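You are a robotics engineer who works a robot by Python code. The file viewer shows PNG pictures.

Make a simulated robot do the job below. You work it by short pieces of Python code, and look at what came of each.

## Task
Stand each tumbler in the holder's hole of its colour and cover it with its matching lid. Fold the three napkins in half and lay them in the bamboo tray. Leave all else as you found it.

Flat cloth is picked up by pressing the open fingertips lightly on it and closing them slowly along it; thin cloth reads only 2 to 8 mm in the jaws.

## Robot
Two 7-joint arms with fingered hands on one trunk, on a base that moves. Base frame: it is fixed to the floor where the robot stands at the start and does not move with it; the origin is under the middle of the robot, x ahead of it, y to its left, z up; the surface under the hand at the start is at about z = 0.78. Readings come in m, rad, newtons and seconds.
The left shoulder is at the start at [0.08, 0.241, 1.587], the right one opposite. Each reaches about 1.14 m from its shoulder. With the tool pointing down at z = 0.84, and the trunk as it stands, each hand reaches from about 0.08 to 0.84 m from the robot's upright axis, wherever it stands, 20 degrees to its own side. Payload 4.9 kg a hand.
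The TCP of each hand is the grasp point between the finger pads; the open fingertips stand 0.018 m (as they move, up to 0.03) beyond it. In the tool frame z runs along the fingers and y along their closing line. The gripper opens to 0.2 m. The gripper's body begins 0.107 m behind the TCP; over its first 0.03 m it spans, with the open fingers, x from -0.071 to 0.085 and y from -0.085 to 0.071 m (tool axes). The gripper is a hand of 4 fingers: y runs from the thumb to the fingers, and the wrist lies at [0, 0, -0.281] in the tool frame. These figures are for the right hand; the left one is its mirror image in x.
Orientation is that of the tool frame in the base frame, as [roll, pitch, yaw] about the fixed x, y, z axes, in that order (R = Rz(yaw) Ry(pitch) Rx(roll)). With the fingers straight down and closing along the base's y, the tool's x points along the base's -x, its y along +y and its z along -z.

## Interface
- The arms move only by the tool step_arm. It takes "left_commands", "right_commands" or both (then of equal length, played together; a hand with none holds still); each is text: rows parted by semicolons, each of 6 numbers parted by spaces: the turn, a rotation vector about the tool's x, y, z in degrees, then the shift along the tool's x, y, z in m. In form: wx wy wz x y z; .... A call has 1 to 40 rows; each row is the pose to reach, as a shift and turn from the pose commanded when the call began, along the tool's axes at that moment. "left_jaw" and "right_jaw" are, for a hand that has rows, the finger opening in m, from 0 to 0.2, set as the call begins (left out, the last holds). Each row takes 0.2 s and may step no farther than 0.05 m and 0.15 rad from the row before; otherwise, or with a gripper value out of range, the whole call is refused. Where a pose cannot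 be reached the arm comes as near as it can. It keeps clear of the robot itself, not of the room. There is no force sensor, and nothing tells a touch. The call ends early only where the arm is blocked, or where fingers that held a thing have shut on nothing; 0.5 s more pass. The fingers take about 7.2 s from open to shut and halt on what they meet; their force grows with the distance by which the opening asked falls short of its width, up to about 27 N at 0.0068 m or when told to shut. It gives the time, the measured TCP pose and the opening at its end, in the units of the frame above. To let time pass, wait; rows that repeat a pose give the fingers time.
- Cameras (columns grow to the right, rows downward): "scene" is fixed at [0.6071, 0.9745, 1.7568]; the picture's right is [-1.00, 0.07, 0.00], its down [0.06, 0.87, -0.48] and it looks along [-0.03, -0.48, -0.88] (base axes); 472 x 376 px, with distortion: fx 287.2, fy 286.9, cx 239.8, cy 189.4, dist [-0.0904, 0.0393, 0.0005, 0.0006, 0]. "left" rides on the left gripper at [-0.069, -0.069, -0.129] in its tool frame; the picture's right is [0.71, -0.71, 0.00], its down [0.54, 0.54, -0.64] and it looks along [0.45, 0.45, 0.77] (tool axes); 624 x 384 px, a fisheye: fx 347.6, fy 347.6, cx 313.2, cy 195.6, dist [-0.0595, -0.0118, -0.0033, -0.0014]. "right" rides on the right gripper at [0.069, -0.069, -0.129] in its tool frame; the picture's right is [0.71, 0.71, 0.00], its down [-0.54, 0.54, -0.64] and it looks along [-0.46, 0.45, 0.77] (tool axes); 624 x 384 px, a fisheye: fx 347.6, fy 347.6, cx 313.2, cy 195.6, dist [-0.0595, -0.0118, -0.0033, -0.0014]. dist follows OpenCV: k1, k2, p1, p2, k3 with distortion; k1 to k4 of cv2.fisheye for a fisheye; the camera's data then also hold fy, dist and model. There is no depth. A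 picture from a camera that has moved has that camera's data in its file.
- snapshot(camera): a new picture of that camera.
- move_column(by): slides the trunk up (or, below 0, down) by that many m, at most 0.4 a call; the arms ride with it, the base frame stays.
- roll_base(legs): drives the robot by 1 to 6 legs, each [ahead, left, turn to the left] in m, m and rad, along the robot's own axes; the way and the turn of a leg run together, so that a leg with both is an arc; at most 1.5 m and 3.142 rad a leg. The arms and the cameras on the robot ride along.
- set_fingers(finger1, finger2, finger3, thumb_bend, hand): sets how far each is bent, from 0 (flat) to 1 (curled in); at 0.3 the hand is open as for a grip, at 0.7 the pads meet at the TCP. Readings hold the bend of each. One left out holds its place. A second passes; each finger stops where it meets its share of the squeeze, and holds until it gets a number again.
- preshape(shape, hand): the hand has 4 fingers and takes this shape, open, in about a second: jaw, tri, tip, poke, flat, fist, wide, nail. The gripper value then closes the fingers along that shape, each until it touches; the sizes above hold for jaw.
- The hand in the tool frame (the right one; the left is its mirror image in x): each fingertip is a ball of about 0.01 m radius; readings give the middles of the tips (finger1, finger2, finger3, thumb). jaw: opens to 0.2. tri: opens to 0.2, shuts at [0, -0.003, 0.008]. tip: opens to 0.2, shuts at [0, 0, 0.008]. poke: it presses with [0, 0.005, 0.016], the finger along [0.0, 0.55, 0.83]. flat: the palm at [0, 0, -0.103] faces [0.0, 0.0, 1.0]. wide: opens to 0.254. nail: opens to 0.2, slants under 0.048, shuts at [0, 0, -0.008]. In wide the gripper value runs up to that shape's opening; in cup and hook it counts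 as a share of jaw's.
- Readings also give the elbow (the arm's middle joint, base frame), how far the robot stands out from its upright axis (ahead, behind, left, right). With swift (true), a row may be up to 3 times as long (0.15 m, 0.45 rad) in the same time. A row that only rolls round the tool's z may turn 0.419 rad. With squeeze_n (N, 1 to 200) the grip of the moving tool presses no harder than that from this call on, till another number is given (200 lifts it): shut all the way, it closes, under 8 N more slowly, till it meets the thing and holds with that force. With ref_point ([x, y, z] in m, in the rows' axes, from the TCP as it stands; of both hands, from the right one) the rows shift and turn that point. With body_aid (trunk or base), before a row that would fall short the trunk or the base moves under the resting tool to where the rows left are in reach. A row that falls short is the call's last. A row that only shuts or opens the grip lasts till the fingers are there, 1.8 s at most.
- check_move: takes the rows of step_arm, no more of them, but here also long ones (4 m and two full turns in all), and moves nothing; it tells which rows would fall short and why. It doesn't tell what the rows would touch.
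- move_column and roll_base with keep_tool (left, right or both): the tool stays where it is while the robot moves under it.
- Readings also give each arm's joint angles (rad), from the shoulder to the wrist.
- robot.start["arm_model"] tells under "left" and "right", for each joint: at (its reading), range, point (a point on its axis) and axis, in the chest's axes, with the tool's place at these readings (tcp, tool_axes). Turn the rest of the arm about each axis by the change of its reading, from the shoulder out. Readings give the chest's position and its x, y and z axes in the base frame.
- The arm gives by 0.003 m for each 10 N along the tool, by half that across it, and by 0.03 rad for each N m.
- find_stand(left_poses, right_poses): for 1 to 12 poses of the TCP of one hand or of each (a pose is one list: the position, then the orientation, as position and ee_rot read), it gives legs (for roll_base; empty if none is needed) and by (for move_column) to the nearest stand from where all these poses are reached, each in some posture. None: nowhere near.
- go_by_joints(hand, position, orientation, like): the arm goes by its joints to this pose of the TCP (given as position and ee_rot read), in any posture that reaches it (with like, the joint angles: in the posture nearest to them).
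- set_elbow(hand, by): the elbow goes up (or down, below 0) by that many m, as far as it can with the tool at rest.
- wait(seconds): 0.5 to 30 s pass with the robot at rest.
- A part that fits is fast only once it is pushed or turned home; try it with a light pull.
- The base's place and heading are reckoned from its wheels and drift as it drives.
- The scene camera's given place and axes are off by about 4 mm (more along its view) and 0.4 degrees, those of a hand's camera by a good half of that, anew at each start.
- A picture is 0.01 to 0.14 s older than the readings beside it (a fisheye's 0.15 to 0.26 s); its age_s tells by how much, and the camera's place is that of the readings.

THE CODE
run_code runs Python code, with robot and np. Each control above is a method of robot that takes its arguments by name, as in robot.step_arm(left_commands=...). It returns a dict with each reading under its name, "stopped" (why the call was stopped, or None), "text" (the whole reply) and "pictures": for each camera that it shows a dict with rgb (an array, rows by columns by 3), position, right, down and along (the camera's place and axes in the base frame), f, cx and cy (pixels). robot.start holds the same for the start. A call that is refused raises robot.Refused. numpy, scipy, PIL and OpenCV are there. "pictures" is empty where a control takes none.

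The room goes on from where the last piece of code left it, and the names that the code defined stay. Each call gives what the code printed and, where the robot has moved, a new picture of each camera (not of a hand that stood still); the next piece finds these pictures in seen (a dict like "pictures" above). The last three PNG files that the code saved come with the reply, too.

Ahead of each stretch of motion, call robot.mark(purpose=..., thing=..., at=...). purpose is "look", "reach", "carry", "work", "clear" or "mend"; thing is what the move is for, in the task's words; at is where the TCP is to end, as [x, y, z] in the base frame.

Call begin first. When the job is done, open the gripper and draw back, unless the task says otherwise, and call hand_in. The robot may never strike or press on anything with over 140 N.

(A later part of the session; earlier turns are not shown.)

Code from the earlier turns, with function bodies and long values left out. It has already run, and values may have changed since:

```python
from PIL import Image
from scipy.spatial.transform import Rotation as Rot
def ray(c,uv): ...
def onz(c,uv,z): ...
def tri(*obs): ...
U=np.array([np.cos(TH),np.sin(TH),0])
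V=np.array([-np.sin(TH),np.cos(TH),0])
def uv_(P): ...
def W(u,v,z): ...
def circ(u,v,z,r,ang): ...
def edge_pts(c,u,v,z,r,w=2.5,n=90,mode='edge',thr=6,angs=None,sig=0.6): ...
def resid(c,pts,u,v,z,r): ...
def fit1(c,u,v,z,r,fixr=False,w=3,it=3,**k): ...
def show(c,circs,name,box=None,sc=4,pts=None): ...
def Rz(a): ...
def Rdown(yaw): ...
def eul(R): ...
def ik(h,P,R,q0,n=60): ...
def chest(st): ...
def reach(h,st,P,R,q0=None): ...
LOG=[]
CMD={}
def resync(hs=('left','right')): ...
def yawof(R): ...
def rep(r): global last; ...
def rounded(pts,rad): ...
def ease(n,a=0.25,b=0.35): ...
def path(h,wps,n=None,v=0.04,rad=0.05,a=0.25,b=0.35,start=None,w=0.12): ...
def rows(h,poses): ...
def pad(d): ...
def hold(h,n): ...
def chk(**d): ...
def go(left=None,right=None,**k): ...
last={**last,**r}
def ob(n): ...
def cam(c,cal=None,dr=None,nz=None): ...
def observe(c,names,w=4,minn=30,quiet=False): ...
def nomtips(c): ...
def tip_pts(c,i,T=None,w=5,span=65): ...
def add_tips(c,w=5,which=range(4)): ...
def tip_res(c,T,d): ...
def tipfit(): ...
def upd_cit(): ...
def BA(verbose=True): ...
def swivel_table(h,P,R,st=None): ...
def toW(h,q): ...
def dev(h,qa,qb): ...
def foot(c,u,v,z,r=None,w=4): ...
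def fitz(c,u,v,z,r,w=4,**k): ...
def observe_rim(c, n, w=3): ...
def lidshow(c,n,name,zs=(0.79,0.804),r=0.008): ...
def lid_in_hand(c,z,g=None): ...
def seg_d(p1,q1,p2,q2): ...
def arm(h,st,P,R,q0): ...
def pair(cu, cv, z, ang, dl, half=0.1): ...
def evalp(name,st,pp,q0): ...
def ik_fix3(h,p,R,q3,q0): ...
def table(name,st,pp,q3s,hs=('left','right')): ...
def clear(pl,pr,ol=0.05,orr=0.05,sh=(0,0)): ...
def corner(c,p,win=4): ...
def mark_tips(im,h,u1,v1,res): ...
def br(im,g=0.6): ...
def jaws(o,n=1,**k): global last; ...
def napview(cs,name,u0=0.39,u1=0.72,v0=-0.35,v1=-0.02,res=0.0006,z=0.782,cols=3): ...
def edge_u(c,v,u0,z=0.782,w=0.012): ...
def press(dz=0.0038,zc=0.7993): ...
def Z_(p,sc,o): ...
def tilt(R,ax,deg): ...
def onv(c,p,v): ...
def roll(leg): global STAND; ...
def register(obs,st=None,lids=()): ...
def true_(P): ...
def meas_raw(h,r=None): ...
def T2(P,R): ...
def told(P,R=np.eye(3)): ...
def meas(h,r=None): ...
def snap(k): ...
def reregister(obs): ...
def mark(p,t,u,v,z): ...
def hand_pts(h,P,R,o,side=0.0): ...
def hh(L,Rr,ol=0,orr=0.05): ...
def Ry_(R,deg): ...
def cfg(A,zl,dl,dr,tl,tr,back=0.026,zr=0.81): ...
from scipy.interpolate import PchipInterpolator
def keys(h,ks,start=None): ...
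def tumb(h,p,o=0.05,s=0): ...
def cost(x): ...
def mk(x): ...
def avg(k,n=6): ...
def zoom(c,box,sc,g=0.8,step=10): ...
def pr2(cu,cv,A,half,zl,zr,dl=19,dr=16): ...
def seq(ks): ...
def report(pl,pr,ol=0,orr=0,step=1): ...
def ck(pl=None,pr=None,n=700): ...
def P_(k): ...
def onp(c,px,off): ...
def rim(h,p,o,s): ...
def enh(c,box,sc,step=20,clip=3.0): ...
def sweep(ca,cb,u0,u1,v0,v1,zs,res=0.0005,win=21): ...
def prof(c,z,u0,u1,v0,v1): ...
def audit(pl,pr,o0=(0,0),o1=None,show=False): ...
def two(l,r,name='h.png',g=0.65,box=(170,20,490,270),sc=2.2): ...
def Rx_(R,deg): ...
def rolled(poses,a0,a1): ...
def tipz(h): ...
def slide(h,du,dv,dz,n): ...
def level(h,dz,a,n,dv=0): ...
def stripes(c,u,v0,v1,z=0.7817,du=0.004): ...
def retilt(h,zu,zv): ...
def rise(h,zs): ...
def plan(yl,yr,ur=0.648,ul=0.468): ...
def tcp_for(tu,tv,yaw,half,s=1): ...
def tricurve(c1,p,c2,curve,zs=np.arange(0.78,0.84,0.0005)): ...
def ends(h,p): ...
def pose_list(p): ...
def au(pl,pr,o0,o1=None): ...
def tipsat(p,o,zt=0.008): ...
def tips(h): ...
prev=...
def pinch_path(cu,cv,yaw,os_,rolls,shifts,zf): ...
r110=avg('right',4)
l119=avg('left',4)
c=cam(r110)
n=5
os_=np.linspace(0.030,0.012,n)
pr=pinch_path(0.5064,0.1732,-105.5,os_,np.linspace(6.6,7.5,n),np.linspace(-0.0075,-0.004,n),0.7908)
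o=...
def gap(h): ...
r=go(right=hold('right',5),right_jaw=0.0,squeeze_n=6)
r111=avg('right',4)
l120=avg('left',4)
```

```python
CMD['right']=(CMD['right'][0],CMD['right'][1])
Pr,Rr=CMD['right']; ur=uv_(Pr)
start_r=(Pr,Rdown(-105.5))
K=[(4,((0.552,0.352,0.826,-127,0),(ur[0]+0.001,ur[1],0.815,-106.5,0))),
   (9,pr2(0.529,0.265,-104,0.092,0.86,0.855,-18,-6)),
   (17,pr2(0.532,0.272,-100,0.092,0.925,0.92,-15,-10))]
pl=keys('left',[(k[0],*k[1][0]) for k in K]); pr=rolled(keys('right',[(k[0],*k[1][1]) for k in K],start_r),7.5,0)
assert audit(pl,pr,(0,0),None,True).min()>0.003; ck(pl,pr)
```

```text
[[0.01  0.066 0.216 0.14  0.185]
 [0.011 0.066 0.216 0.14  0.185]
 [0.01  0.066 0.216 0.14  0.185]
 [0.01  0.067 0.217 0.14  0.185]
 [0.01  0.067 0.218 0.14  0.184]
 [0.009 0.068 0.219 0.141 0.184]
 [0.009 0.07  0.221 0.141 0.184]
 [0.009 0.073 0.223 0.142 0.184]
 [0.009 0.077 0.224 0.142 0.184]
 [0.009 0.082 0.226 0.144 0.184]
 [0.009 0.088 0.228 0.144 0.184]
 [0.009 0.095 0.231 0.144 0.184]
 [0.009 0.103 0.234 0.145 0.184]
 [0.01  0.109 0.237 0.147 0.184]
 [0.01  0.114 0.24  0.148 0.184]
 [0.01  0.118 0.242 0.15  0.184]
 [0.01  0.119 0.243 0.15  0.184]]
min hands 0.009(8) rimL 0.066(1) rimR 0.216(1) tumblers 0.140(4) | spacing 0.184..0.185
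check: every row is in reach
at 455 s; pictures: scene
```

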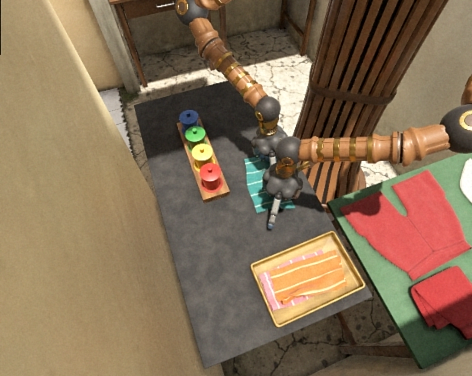

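```python
mark('work','teal napkin',*uv_(pr[-1][0]))
r=go(left=pl,right=pr)
print(gap('left'),gap('right'))
r112=avg('right',4); l121=avg('left',4); s52=avg('scene',4)
Image.fromarray(enh(r112,(130,0,560,290),3)).save('a.png')
Image.fromarray(enh(l121,(0,0,440,290),3)).save('b.png')
Image.fromarray(enh(s52,(200,90,340,230),6)).save('c.png')
```

```text
t 458.4 stopped: None | base [0.071, 0.0987, 1.276] chest z 1.4809
  left [0.5484 0.3622 0.9249] err [ 0.4 -0.4 -0.1] yaw -115.3 z-ax [-0.001  0.002 -1.   ] open 0.0126 elbow [0.23 0.58 1.32] q [-0.084, 1.236, -1.826, 1.538, 1.227, -1.319, 0.258]
  right [0.5152 0.1805 0.9211] err [-0.8 -0.9  1.1] yaw -109.6 z-ax [-0.001 -0.003 -1.   ] open 0.0108 elbow [ 0.69 -0.19  1.3 ] q [1.581, 1.211, -2.379, 2.468, 0.71, -1.426, 2.463]
0.020318710589011302 0.02060242704149198
at 459 s; pictures: scene, right, left, a.png, b.png, c.png
```

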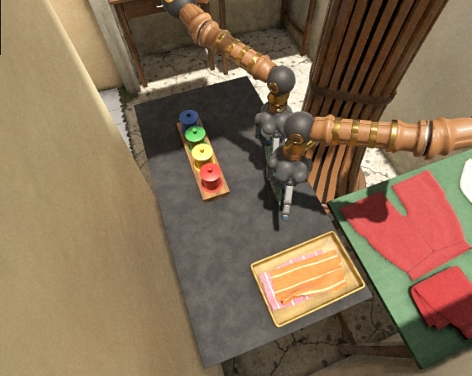

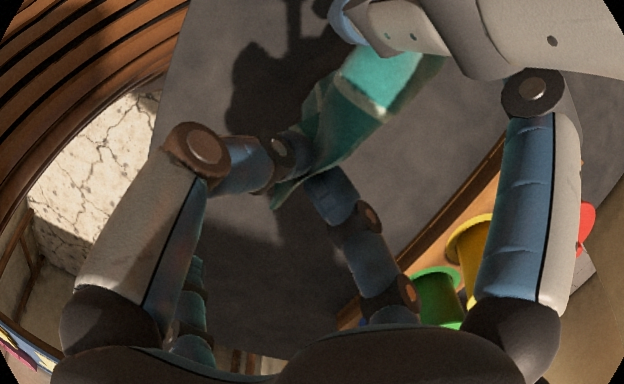

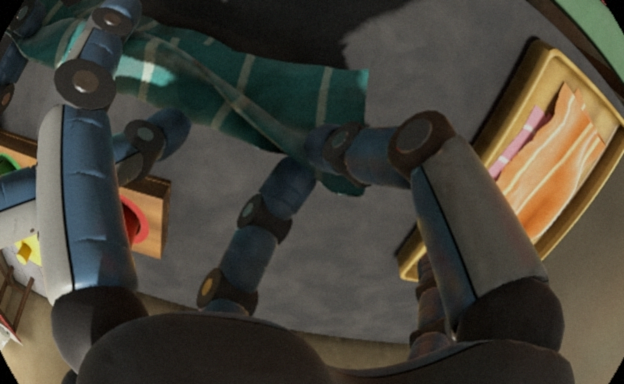

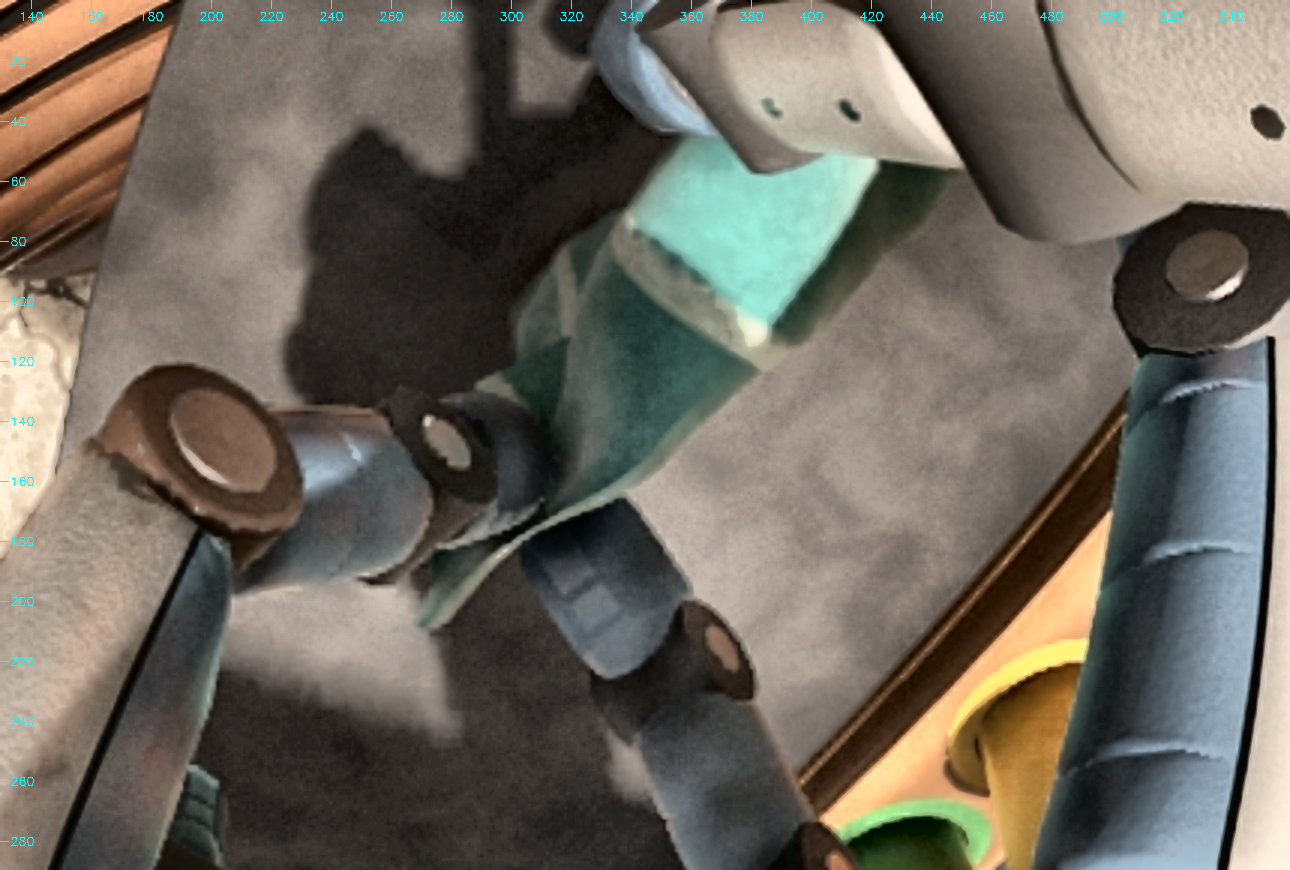

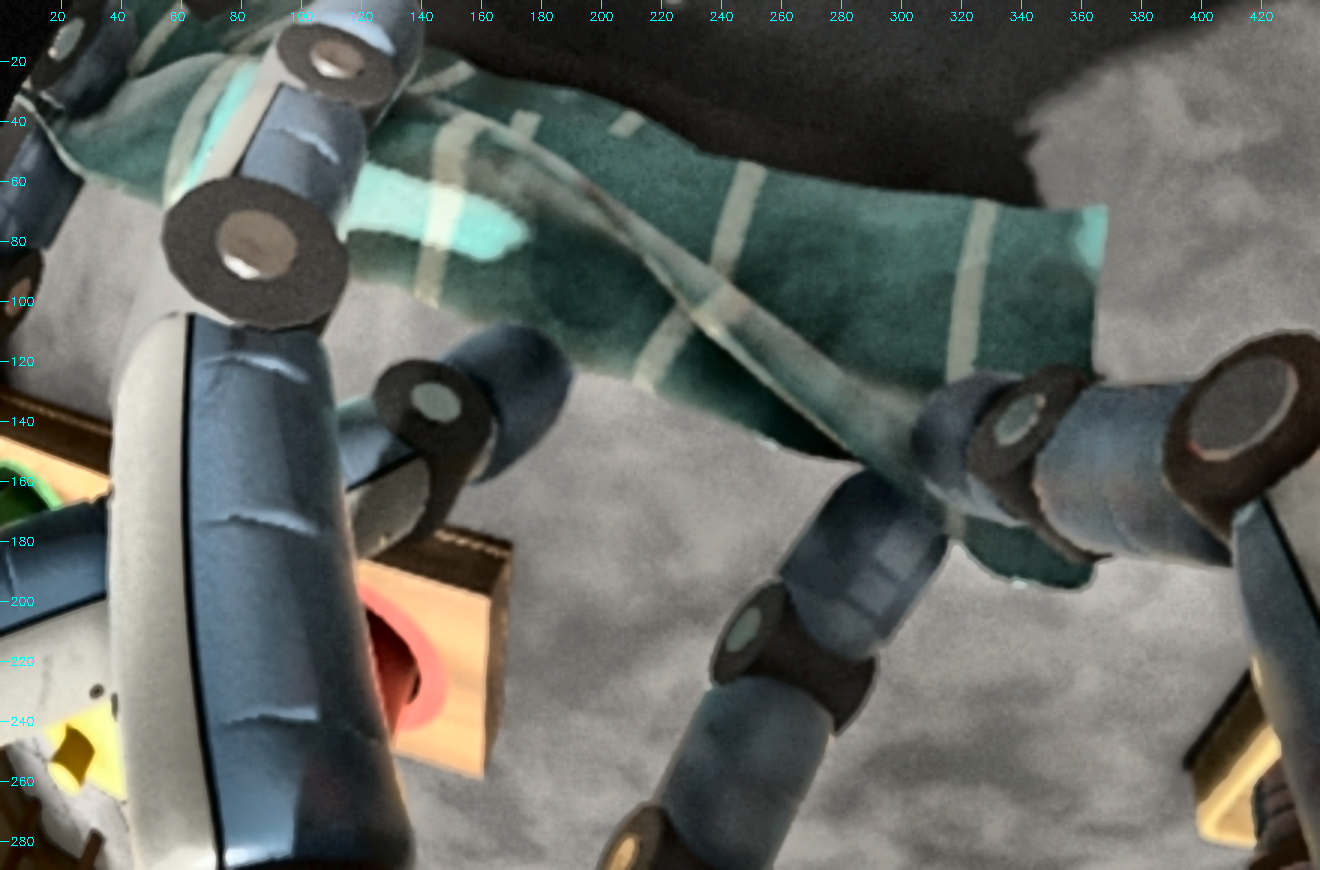

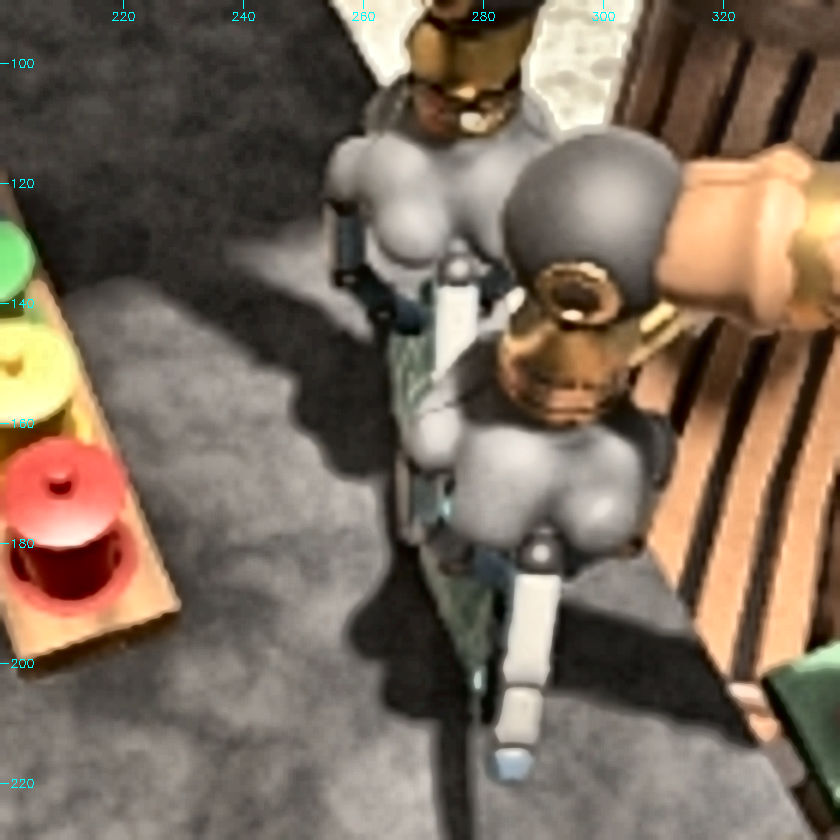

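```python
K=[(8,pr2(0.538,0.315,-80,0.092,0.926,0.922,-14,-11)),
   (16,pr2(0.56,0.395,-45,0.092,0.928,0.925,-13,-11)),
   (23,pr2(0.585,0.462,-13,0.092,0.928,0.925,-13,-11)),
   (30,pr2(0.592,0.495,0,0.092,0.925,0.922,-13,-11))]
pl,pr=seq(K)
print(audit(pl,pr,(0,0),None,True)); ck(pl,pr)
K2=K+[(34,pr2(0.592,0.548,0,0.092,0.89,0.887,-13,-11)),(37,pr2(0.592,0.6,0,0.092,0.85,0.85,-13,-11)),(40,pr2(0.592,0.68,0,0.092,0.82,0.82,-13,-11))]
a,b=seq(K2); audit(a,b); ck(a,b)
```

```text
[[0.01  0.118 0.241 0.149 0.184]
 [0.01  0.116 0.238 0.145 0.184]
 [0.009 0.112 0.233 0.14  0.183]
 [0.009 0.109 0.227 0.133 0.183]
 [0.009 0.105 0.22  0.127 0.183]
 [0.01  0.102 0.213 0.12  0.183]
 [0.01  0.1   0.206 0.115 0.184]
 [0.011 0.099 0.2   0.11  0.184]
 [0.01  0.098 0.193 0.107 0.184]
 [0.01  0.098 0.185 0.104 0.184]
 [0.01  0.098 0.177 0.104 0.184]
 [0.011 0.098 0.169 0.089 0.184]
 [0.011 0.099 0.162 0.074 0.184]
 [0.012 0.099 0.155 0.054 0.185]
 [0.012 0.099 0.149 0.032 0.185]
 [0.01  0.099 0.144 0.018 0.184]
 [0.009 0.099 0.139 0.014 0.182]
 [0.008 0.099 0.132 0.019 0.181]
 [0.007 0.099 0.126 0.037 0.18 ]
 [0.008 0.1   0.12  0.063 0.181]
 [0.009 0.101 0.115 0.09  0.182]
 [0.01  0.102 0.111 0.115 0.183]
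 [0.01  0.103 0.109 0.135 0.184]
 [0.01  0.104 0.106 0.152 0.184]
 [0.01  0.104 0.103 0.169 0.184]
 [0.01  0.104 0.101 0.185 0.184]
 [0.01  0.103 0.099 0.194 0.184]
 [0.01  0.102 0.097 0.198 0.184]
 [0.01  0.101 0.096 0.201 0.184]
 [0.01  0.101 0.096 0.202 0.184]]
min hands 0.007(19) rimL 0.098(10) rimR 0.096(30) tumblers 0.014(17) | spacing 0.180..0.185
[0.0074 0.0977 0.0959 0.0142]
check: every row is in reach
min hands 0.004(28) rimL 0.021(40) rimR 0.029(40) tumblers 0.014(17) | spacing 0.180..0.185
check: every row is in reach
at 459 s; pictures: scene
```

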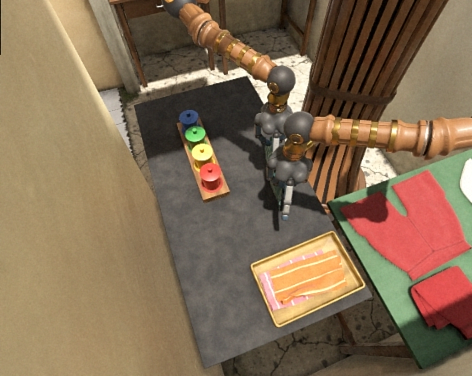

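```python
def ppath(K):
    """K rows: (row,cu,cv,A,half,zl,zr,dl,dr); first is row 0"""
    K=np.array(K,float); K=np.r_[[K[0]],K,[K[-1]]]; K[0,0]-=1; K[-1,0]+=1
    f=PchipInterpolator(K[:,0],K[:,1:]); L=[];R=[]
    for x in f(np.arange(1,K[-2,0]+1)):
        a,b=pr2(*x); L.append((W(*a[:3]),Rdown(a[3]))); R.append((W(*b[:3]),Rdown(b[3])))
    return L,R
K=[(0,0.532,0.272,-100,0.092,0.925,0.92,-15,-10),
   (8,0.534,0.335,-82,0.092,0.93,0.927,-14,-11),
   (16,0.55,0.425,-45,0.092,0.935,0.935,-13,-11),
   (23,0.578,0.478,-13,0.092,0.93,0.928,-13,-11),
   (29,0.592,0.495,0,0.092,0.925,0.922,-13,-11)]
pl,pr=ppath(K)
m=audit(pl,pr); ck(pl,pr); assert m.min()>0.006 and m[3]>0.03
mark('carry','teal napkin',*uv_(pr[-1][0]))
r=go(left=pl,right=pr)
print(gap('left'),gap('right'))
r113=avg('right',4); l122=avg('left',4); s53=avg('scene',6)
Image.fromarray(enh(r113,(130,0,560,290),3)).save('a.png')
Image.fromarray(enh(l122,(0,0,440,290),3)).save('b.png')
Image.fromarray(enh(s53,(220,170,380,335),6)).save('c.png')
```

```text
min hands 0.010(1) rimL 0.101(7) rimR 0.096(29) tumblers 0.037(17) | spacing 0.184..0.184
check: every row is in reach
t 465.1 stopped: None | base [0.071, 0.0987, 1.276] chest z 1.4813
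  left [0.4999 0.4946 0.9254] err [-0.1 -0.4  0.4] yaw -13.0 z-ax [ 0.005  0.003 -1.   ] open 0.0126 elbow [0.12 0.63 1.27] q [0.204, 1.082, -1.688, 1.593, 1.068, -1.473, 1.775]
  right [0.6821 0.4949 0.9222] err [-1.9 -0.1  0.2] yaw -10.9 z-ax [-0.001  0.004 -1.   ] open 0.0108 elbow [0.77 0.11 1.39] q [0.841, 1.408, -2.037, 1.66, 1.342, -1.124, 0.541]
0.020318710589011302 0.02060242704149198
at 466 s; pictures: scene, right, left, a.png, b.png, c.png
```

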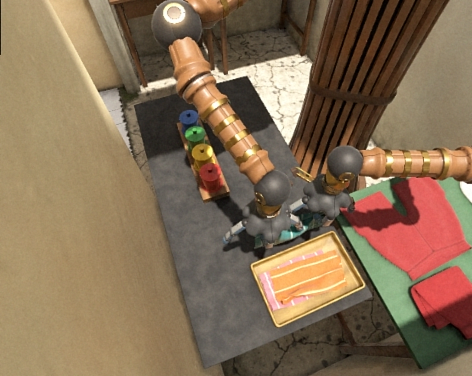

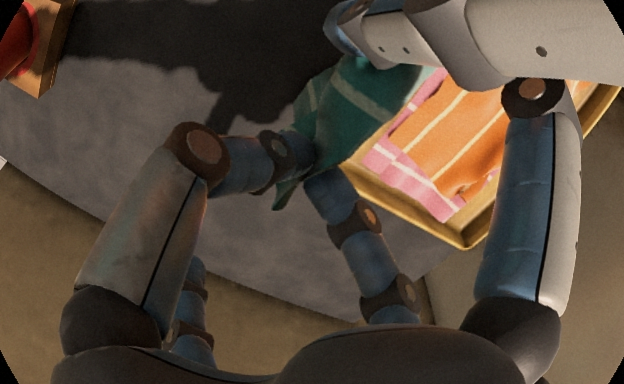

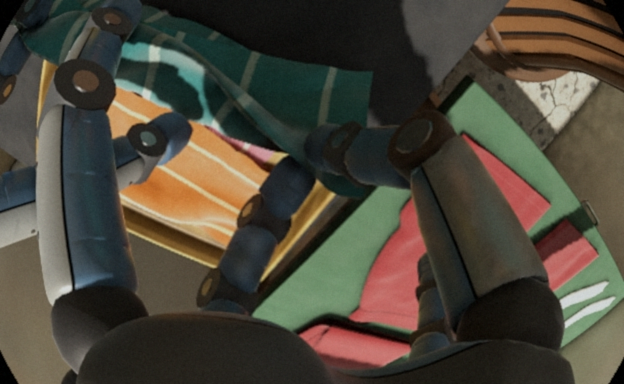

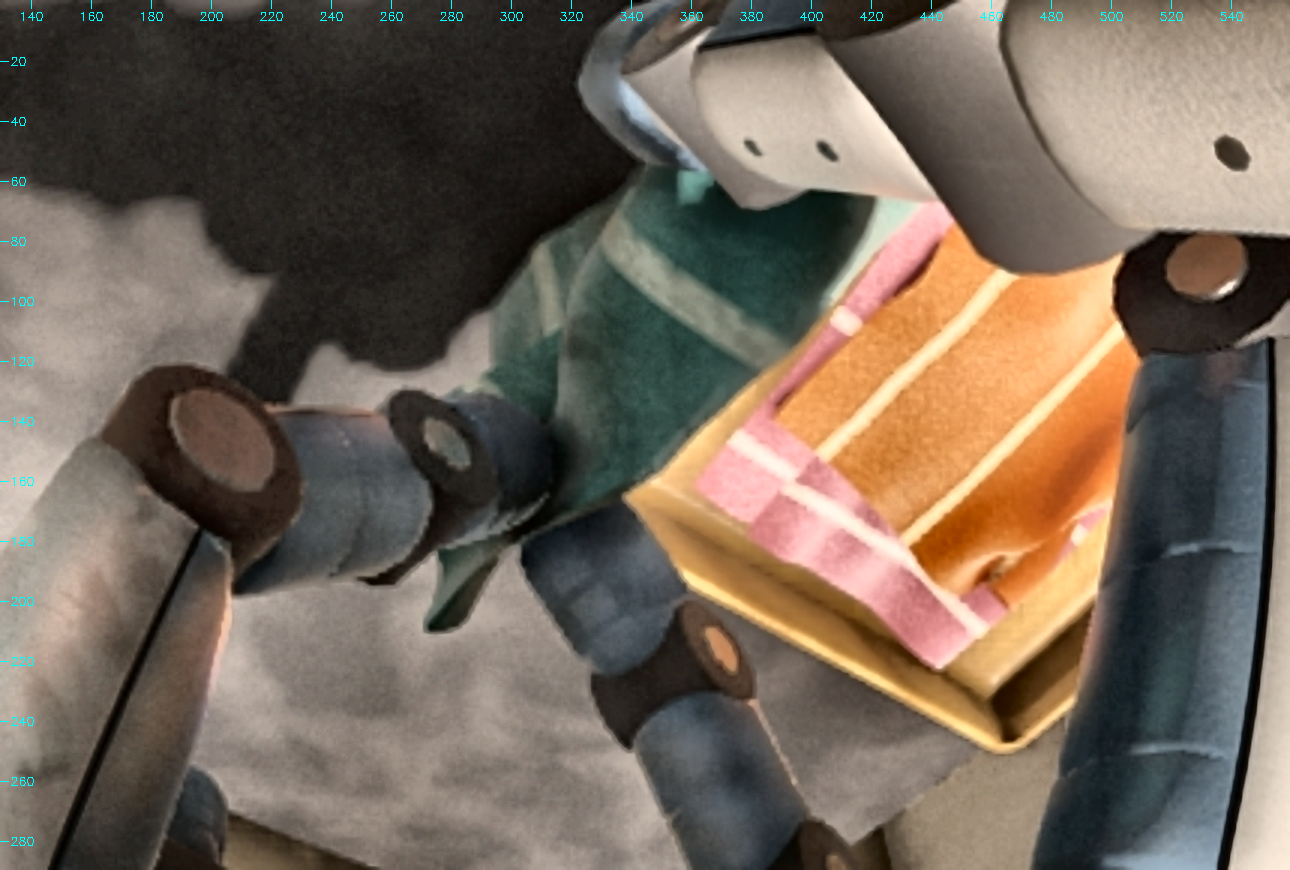

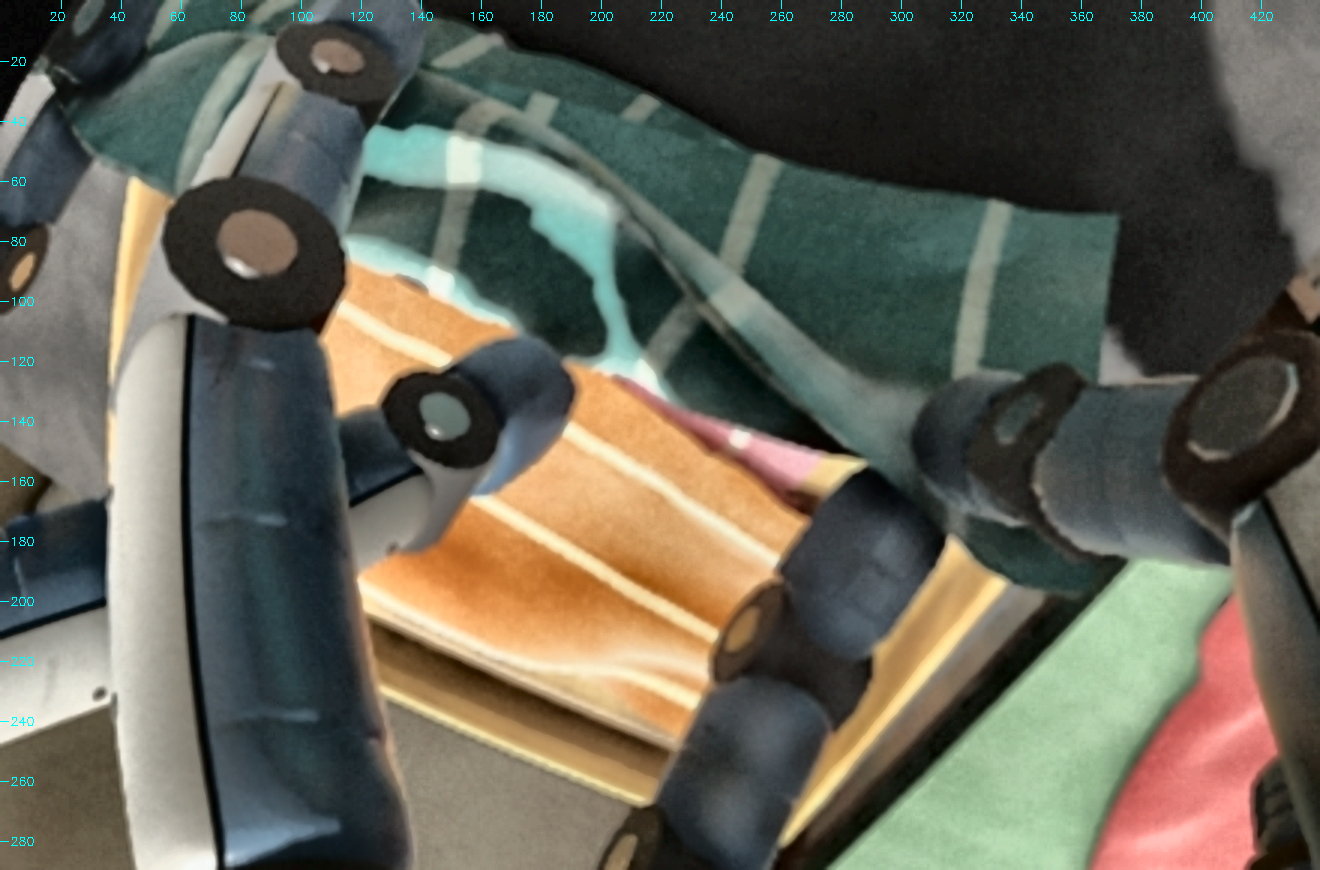

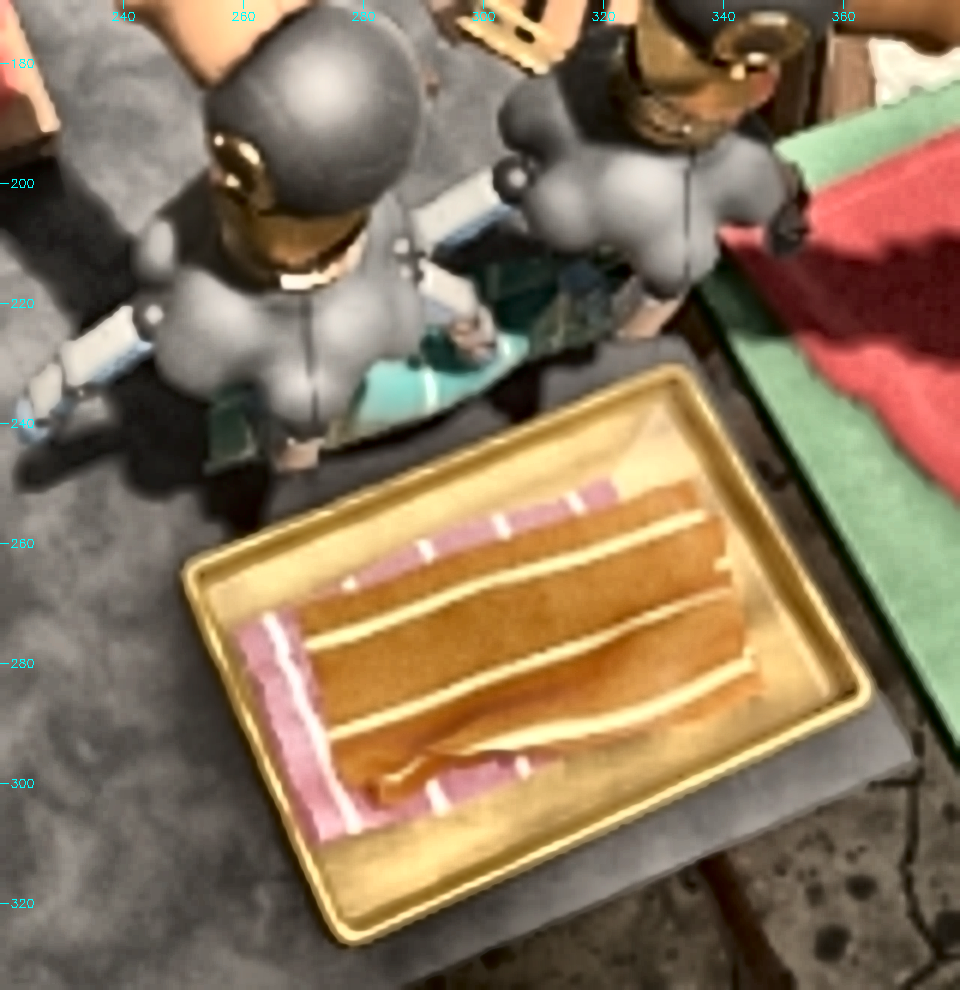

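```python
cl,cr,cs=cam(l122),cam(r113),cam(s53)
def onv(c,p,v):
    d=ray(c,np.array(p,float)); t=(v-c['position']@V)/(d@V); return np.round(uv_(c['position']+d*t),4)
def T(*o): P,e=tri(*[(c,np.array(p,float)) for c,p in o]); return np.round(uv_(P),4),e
print('finger-side stripe3 bottom',T((cl,(146,98)),(cs,(291,238.5))))
print('finger-side stripe4 bottom',T((cl,(214,129)),(cs,(303.5,229))))
print('thumb-side stripe2 bottom',T((cl,(166,12)),(cr,(310,82))))
for v in(0.485,0.495,0.505):
    print(v,'thumb L corner',onv(cl,(372,71),v),'s5',onv(cl,(333,67),v),'s4',onv(cl,(255,52),v),'s3',onv(cl,(216,32),v),'| finger R corner',onv(cs,(253.5,248),v))
print(tips('left'),tips('right'))
```

```text
finger-side stripe3 bottom (array([0.597 , 0.5294, 0.8772]), [0.9, 0.9])
finger-side stripe4 bottom (array([0.5492, 0.5187, 0.8917]), [1.4, 1.4])
thumb-side stripe2 bottom (array([0.6234, 0.4702, 0.9022]), [25.2, 25.2])
0.485 thumb L corner [0.432  0.485  0.7053] s5 [0.4861 0.485  0.78  ] s4 [0.5482 0.485  0.8435] s3 [0.5774 0.485  0.842 ] | finger R corner [0.7041 0.485  0.7682]
0.495 thumb L corner [0.4157 0.495  0.6566] s5 [0.4773 0.495  0.7418] s4 [0.5481 0.495  0.8141] s3 [0.5814 0.495  0.8123] | finger R corner [0.7101 0.495  0.8049]
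0.505 thumb L corner [0.3994 0.505  0.608 ] s5 [0.4685 0.505  0.7035] s4 [0.548  0.505  0.7847] s3 [0.5853 0.505  0.7827] | finger R corner [0.716  0.505  0.8415]
[array([0.5016, 0.5037, 0.9215]), array([0.4979, 0.4839, 0.9195])] [array([0.6835, 0.5045, 0.9169]), array([0.6799, 0.4842, 0.917 ])]
at 466 s; pictures: none, as the robot has not moved
```

```python
def lean(poses,rolls,tilts):
    out=[]
    for (P,R),a,t in zip(poses,rolls,tilts):
        # world-frame lean: about U (forward lean) and V (outward tilt), keeping the pinch point
        Q=Rot.from_rotvec(-np.radians(a)*U).as_matrix()@Rot.from_rotvec(np.radians(t)*V).as_matrix()
        pin=P+R@np.array([0,0,0.006]); R2=Q@R; out.append((pin-R2@np.array([0,0,0.006]),R2))
    return out
K=[(0,0.592,0.495,0,0.092,0.925,0.922,-13,-11),
   (4,0.592,0.512,0,0.092,0.90,0.895,-13,-11),
   (9,0.591,0.552,0,0.092,0.878,0.872,-13,-11),
   (13,0.59,0.592,0,0.092,0.85,0.847,-13,-11),
   (17,0.59,0.63,0,0.092,0.831,0.83,-13,-11),
   (23,0.59,0.668,0,0.092,0.822,0.822,-13,-11)]
pl,pr=ppath(K); n=len(pl); s=np.clip((np.arange(1,n+1)-3)/16,0,1); s=s*s*(3-2*s)
pl=lean(pl,18*s,-3*s); pr=lean(pr,18*s,3*s)
for p in(pl[-1],pr[-1]): print(np.round(uv_(p[0]),4),np.round(uv_(p[1][:,2]),3),[np.round(uv_(p[0]+p[1]@np.array([x,0,0.006])),3) for x in(0.116,-0.116)],tipsat(p,0),tipsat(p,0.04))
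m=audit(pl,pr,(0,0),None,True); ck(pl,pr)
print(audit([pl[-1]]*8,[pr[-1]]*8,(0.01,0.01),(0.04,0.04)))
```

```text
[0.4977 0.6699 0.8217] [ 0.052 -0.309 -0.95 ] [array([0.385, 0.691, 0.802]), array([0.611, 0.645, 0.83 ])] [array([0.5004, 0.6767, 0.8112]), array([0.4959, 0.6581, 0.817 ])] [array([0.5048, 0.6953, 0.8054]), array([0.4914, 0.6395, 0.8228])]
[0.6823 0.6699 0.8217] [-0.052 -0.309 -0.95 ] [array([0.568, 0.691, 0.815]), array([0.796, 0.645, 0.817])] [array([0.6838, 0.6767, 0.811 ]), array([0.68  , 0.6581, 0.8172])] [array([0.6876, 0.6953, 0.8047]), array([0.6762, 0.6395, 0.8235])]
[[0.01  0.098 0.092 0.203 0.184]
 [0.01  0.09  0.084 0.205 0.184]
 [0.01  0.08  0.074 0.208 0.184]
 [0.01  0.072 0.066 0.212 0.184]
 [0.01  0.066 0.061 0.217 0.184]
 [0.01  0.061 0.055 0.225 0.184]
 [0.011 0.056 0.05  0.234 0.184]
 [0.011 0.052 0.046 0.243 0.184]
 [0.011 0.048 0.042 0.253 0.184]
 [0.012 0.042 0.037 0.264 0.184]
 [0.012 0.037 0.032 0.275 0.184]
 [0.012 0.034 0.03  0.287 0.184]
 [0.012 0.03  0.033 0.299 0.184]
 [0.012 0.027 0.038 0.31  0.184]
 [0.012 0.024 0.043 0.322 0.185]
 [0.012 0.023 0.042 0.332 0.185]
 [0.012 0.022 0.041 0.342 0.185]
 [0.012 0.021 0.04  0.35  0.185]
 [0.012 0.021 0.036 0.359 0.185]
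 [0.012 0.021 0.032 0.367 0.185]
 [0.012 0.02  0.028 0.373 0.185]
 [0.012 0.02  0.025 0.378 0.185]
 [0.012 0.02  0.024 0.38  0.185]]
min hands 0.010(4) rimL 0.020(23) rimR 0.024(23) tumblers 0.203(1) | spacing 0.184..0.185
check: right hand would fall short: row 17, 18, 19, 20, 21, 22, 23 (row 17: the arm is stretched; short by 0.004 m and 0.0 rad; the last pose is in reach with the trunk moved by -0.15 m; with body_aid the robot looks for a place from which the rows are in reach)
left fingertips at the last pose, as now bent (base frame): [[0.418, 0.786, 0.829], [0.302, 0.788, 0.816], [0.188, 0.771, 0.803], [0.303, 0.768, 0.82]]
right fingertips at the last pose, as now bent (base frame): [[0.362, 0.818, 0.815], [0.477, 0.836, 0.814], [0.594, 0.834, 0.816], [0.479, 0.816, 0.82]]
min hands 0.012(1) rimL 0.014(5) rimR 0.013(5) tumblers 0.371(5) | spacing 0.185..0.185
[0.0125 0.0137 0.0129 0.3714]
at 466 s; pictures: scene
```

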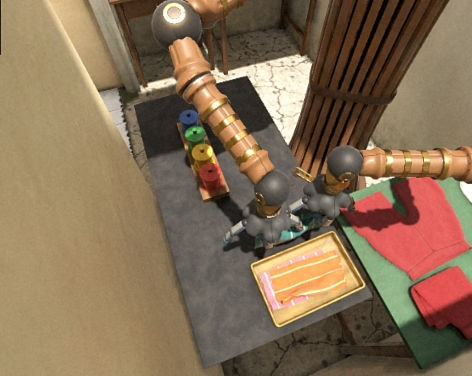

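```python
for a in(6,9,12):
  for t in(0,-3):
    pl,pr=ppath(K); pl=lean(pl,a*s,0*s); pr=lean(pr,a*s,t*s); print(a,t,end=' '); ck(pl,pr,260)
# same with the trunk 0.04 lower (equivalent: path 0.04 higher)
for a in(10,14):
    pl,pr=ppath(K); pl=lean(pl,a*s,0*s); pr=lean(pr,a*s,0*s)
    up=lambda q:[(P+W(0,0,0.04),R) for P,R in q]
    print('low',a,end=' '); ck(up(pl),up(pr),260)
```

```text
6 0 check: every row is in reach
6 -3 check: every row is in reach
9 0 check: every row is in reach
9 -3 check: every row is in reach
12 0 check: right hand would fall short: row 21, 22, 23 (row 21: the arm is stretched; short by 0.005 m and 0.0 rad; the last pose is in reach with the trunk moved by -0.05 m; with body_aid the robot looks for a place from which the rows are in reach)
left fingertips at t
12 -3 check: right hand would fall short: row 22, 23 (row 22: the arm is stretched; short by 0.003 m and 0.0 rad; the last pose is in reach with the trunk moved by -0.05 m; with body_aid the robot looks for a place from which the rows are in reach)
left fingertips at the l
low 10 check: every row is in reach
low 14 check: every row is in reach
at 466 s; pictures: scene
```

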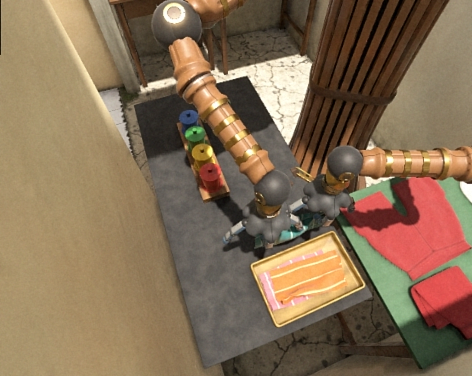

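```python
mark('carry','teal napkin',0.682,0.668,0.822)
z0=last['chest position'][2]
r=robot.move_column(by=-0.035)
for h in('left','right'): CMD[h]=(CMD[h][0]+W(0,0,-0.035),CMD[h][1])
rep(r)
assert all(np.linalg.norm(meas(h)[0]-CMD[h][0])<0.005 for h in('left','right'))
K=[(0,0.592,0.495,0,0.092,0.89,0.887,-13,-11),
   (7,0.591,0.552,0,0.092,0.877,0.871,-13,-11),
   (11,0.59,0.592,0,0.092,0.85,0.847,-13,-11),
   (15,0.59,0.63,0,0.092,0.831,0.83,-13,-11),
   (21,0.59,0.668,0,0.092,0.822,0.822,-13,-11)]
pl,pr=ppath(K); n=len(pl); s=np.clip((np.arange(1,n+1))/17,0,1); s=s*s*(3-2*s)
pl=lean(pl,12*s,-1*s); pr=lean(pr,12*s,2*s)
m=audit(pl,pr); assert m.min()>0.006
t=robot.check_move(left_commands=rows('left',pl),right_commands=rows('right',pr))['text']; assert 'every row is in reach' in t, t[:300]
r=go(left=pl,right=pr)
print(gap('left'),gap('right'))
r114=avg('right',4); l123=avg('left',4); s54=avg('scene',6)
Image.fromarray(enh(r114,(130,0,560,290),3)).save('a.png')
Image.fromarray(enh(l123,(0,0,440,290),3)).save('b.png')
Image.fromarray(enh(s54,(220,190,390,345),6)).save('c.png')
```

```text
t 466.9 stopped: None | base [0.071, 0.0987, 1.276] chest z 1.4458
  left [0.4995 0.4953 0.8907] err [-0.5  0.3  0.7] yaw -13.0 z-ax [ 0.003  0.003 -1.   ] open 0.0126 elbow [0.12 0.63 1.23] q [0.202, 1.087, -1.689, 1.59, 1.075, -1.471, 1.775]
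  right [0.6819 0.4943 0.888 ] err [-2.1 -0.7  1. ] yaw -11.0 z-ax [-0.004 -0.003 -1.   ] open 0.0108 elbow [0.77 0.12 1.36] q [0.834, 1.421, -2.044, 1.655, 1.361, -1.119, 0.538]
min hands 0.010(1) rimL 0.021(21) rimR 0.030(21) tumblers 0.197(1) | spacing 0.184..0.184
t 472.2 stopped: None | base [0.071, 0.0987, 1.276] chest z 1.4465
  left [0.4976 0.6696 0.822 ] err [-0.3  0.3  0.1] yaw -12.6 z-ax [ 0.019 -0.206 -0.978] open 0.0126 elbow [0.12 0.62 1.22] q [0.206, 1.049, -1.552, 1.004, 1.319, -1.328, 1.134]
  right [0.6809 0.6741 0.8198] err [-1.3  4.9 -2.1] yaw -11.0 z-ax [-0.031 -0.211 -0.977] open 0.0107 elbow [0.55 0.37 1.27] q [0.047, 1.187, -1.812, 0.3, 1.649, -1.34, -0.08]
0.020318710589011302 0.020999999999999998
at 472 s; pictures: scene, right, left, a.png, b.png, c.png
```

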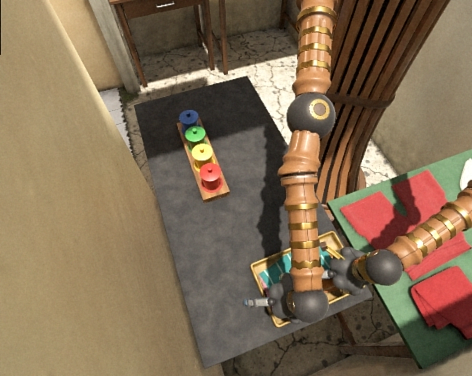

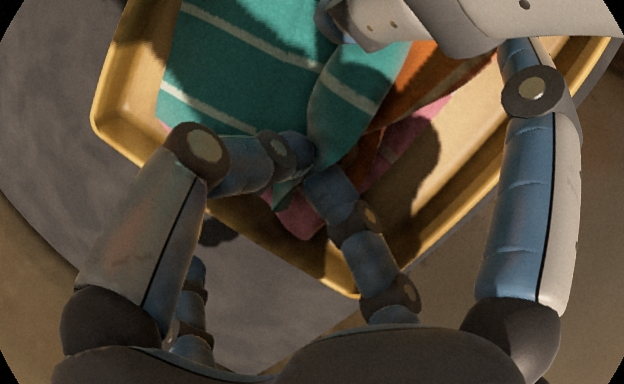

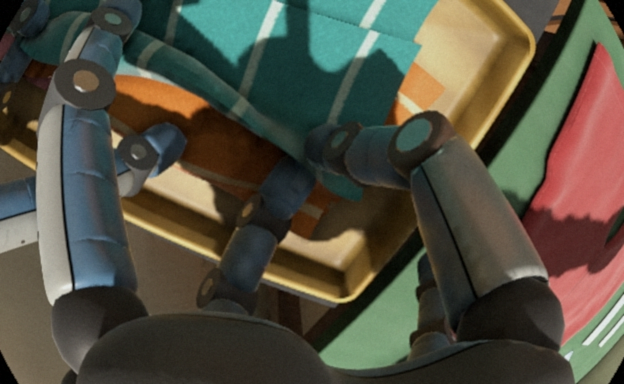

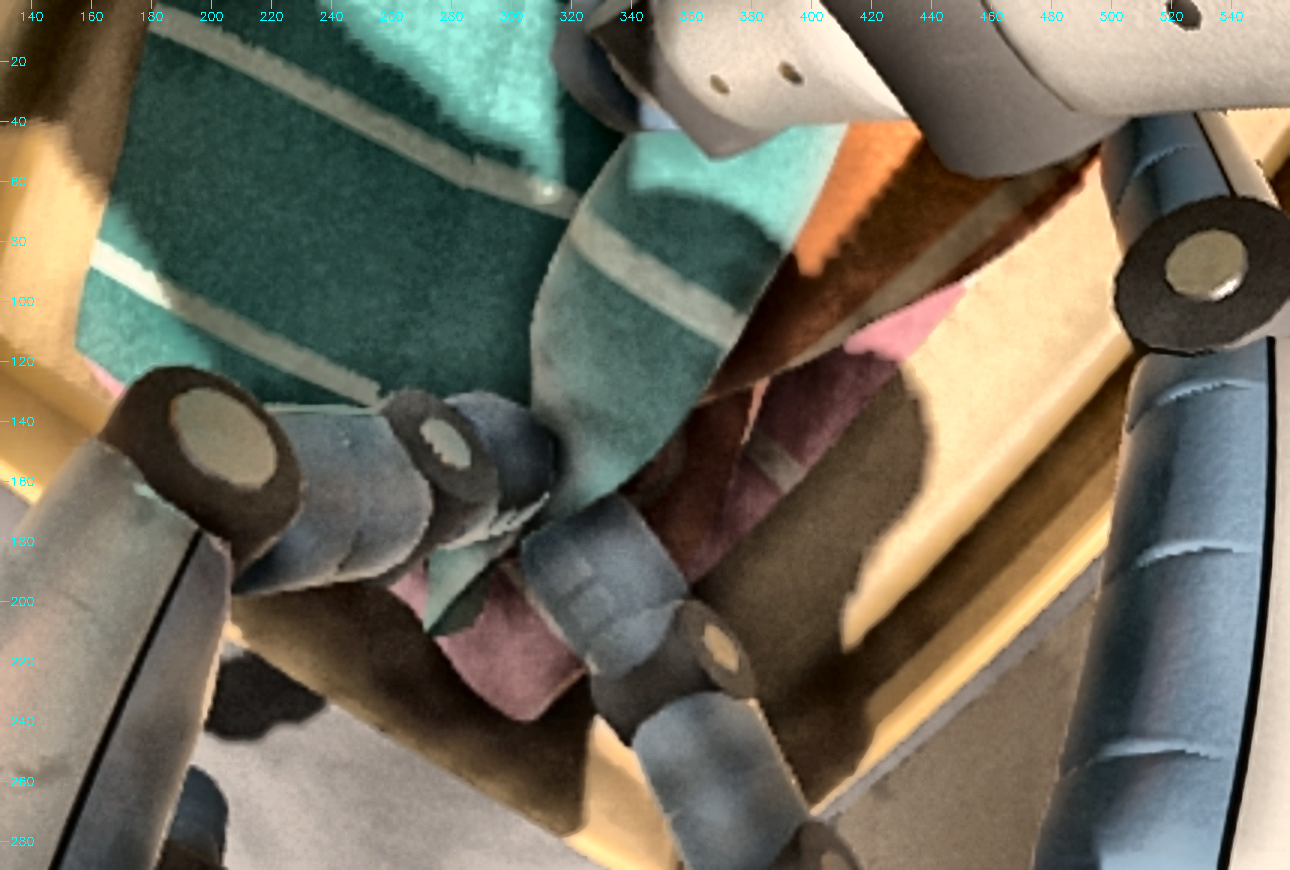

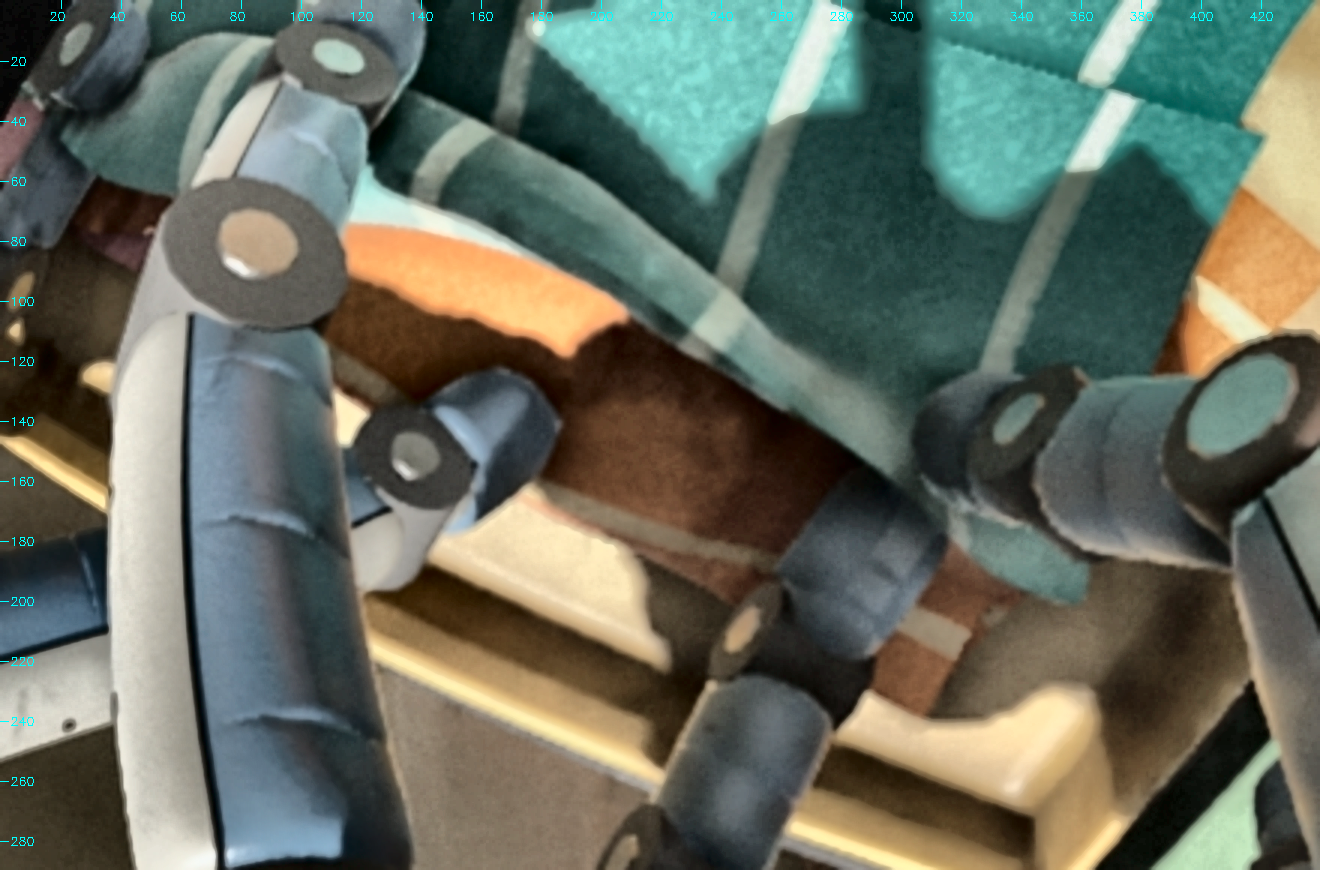

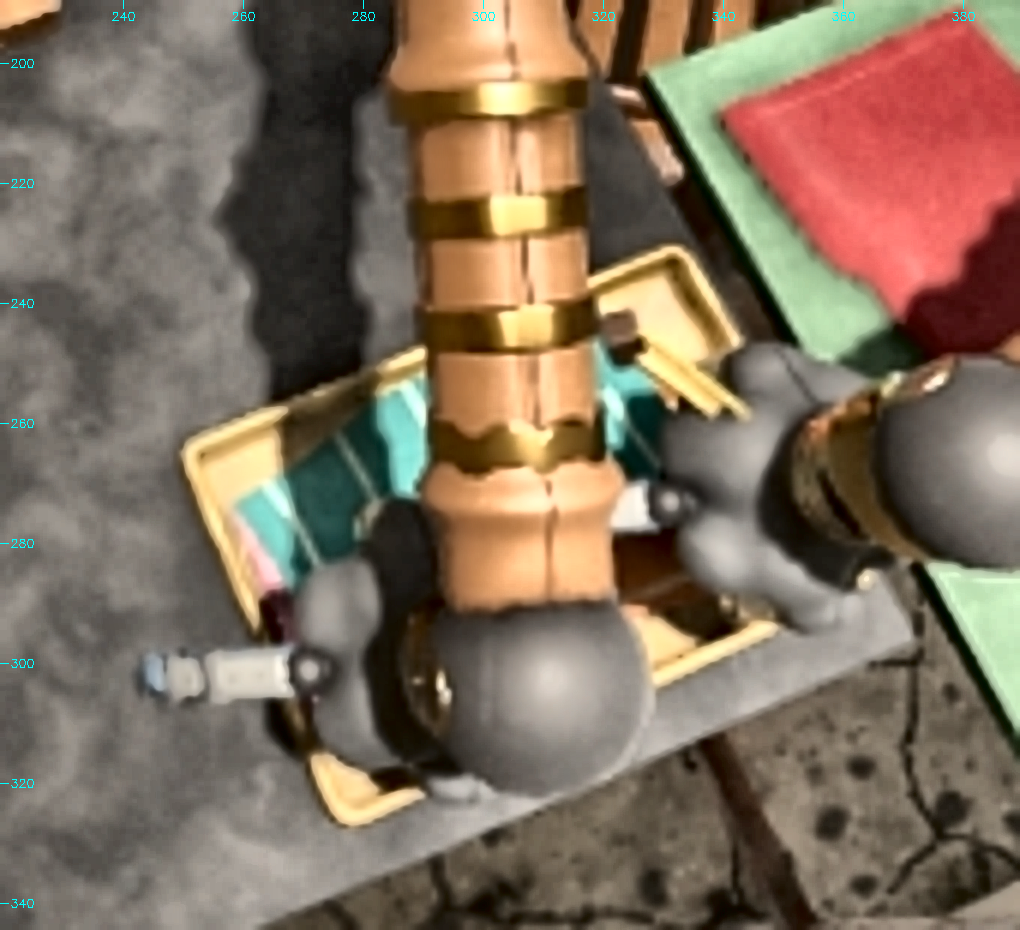

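```python
napview([s54,r114,l123],'a.png',0.39,0.78,0.51,0.78,0.0005,0.789)
cl,cr,cs=cam(l123),cam(r114),cam(s54)
def Z_(c,p,z): return np.round(uv_(onz(c,np.array(p,float),z)),4)
for z in(0.787,0.795):
    print(z,'top L corner',Z_(cl,(421,45),z),'top s5',Z_(cl,(374,31),z),'top @',Z_(cl,(311,14),z),'bottom side edge',Z_(cl,(414,41),z),Z_(cl,(438,0),z),'| top R corner',Z_(cr,(155,115),z),'s1',Z_(cr,(160,84),z),'s2',Z_(cr,(179,6),z))
Image.fromarray(enh(l123,(200,0,560,200),3)).save('b.png')
```

```text
0.787 top L corner [0.4736 0.587  0.787 ] top s5 [0.4998 0.5964 0.787 ] top @ [0.5323 0.6066 0.787 ] bottom side edge [0.4783 0.5876 0.787 ] [0.4803 0.5578 0.787 ] | top R corner [0.7242 0.5797 0.787 ] s1 [0.7038 0.5743 0.787 ] s2 [0.6559 0.5625 0.787 ]
0.795 top L corner [0.4768 0.5883 0.795 ] top s5 [0.5018 0.5973 0.795 ] top @ [0.5329 0.607  0.795 ] bottom side edge [0.4812 0.5889 0.795 ] [0.4831 0.5605 0.795 ] | top R corner [0.7187 0.583  0.795 ] s1 [0.6992 0.5779 0.795 ] s2 [0.6535 0.5666 0.795 ]
at 472 s; pictures: a.png, b.png
```

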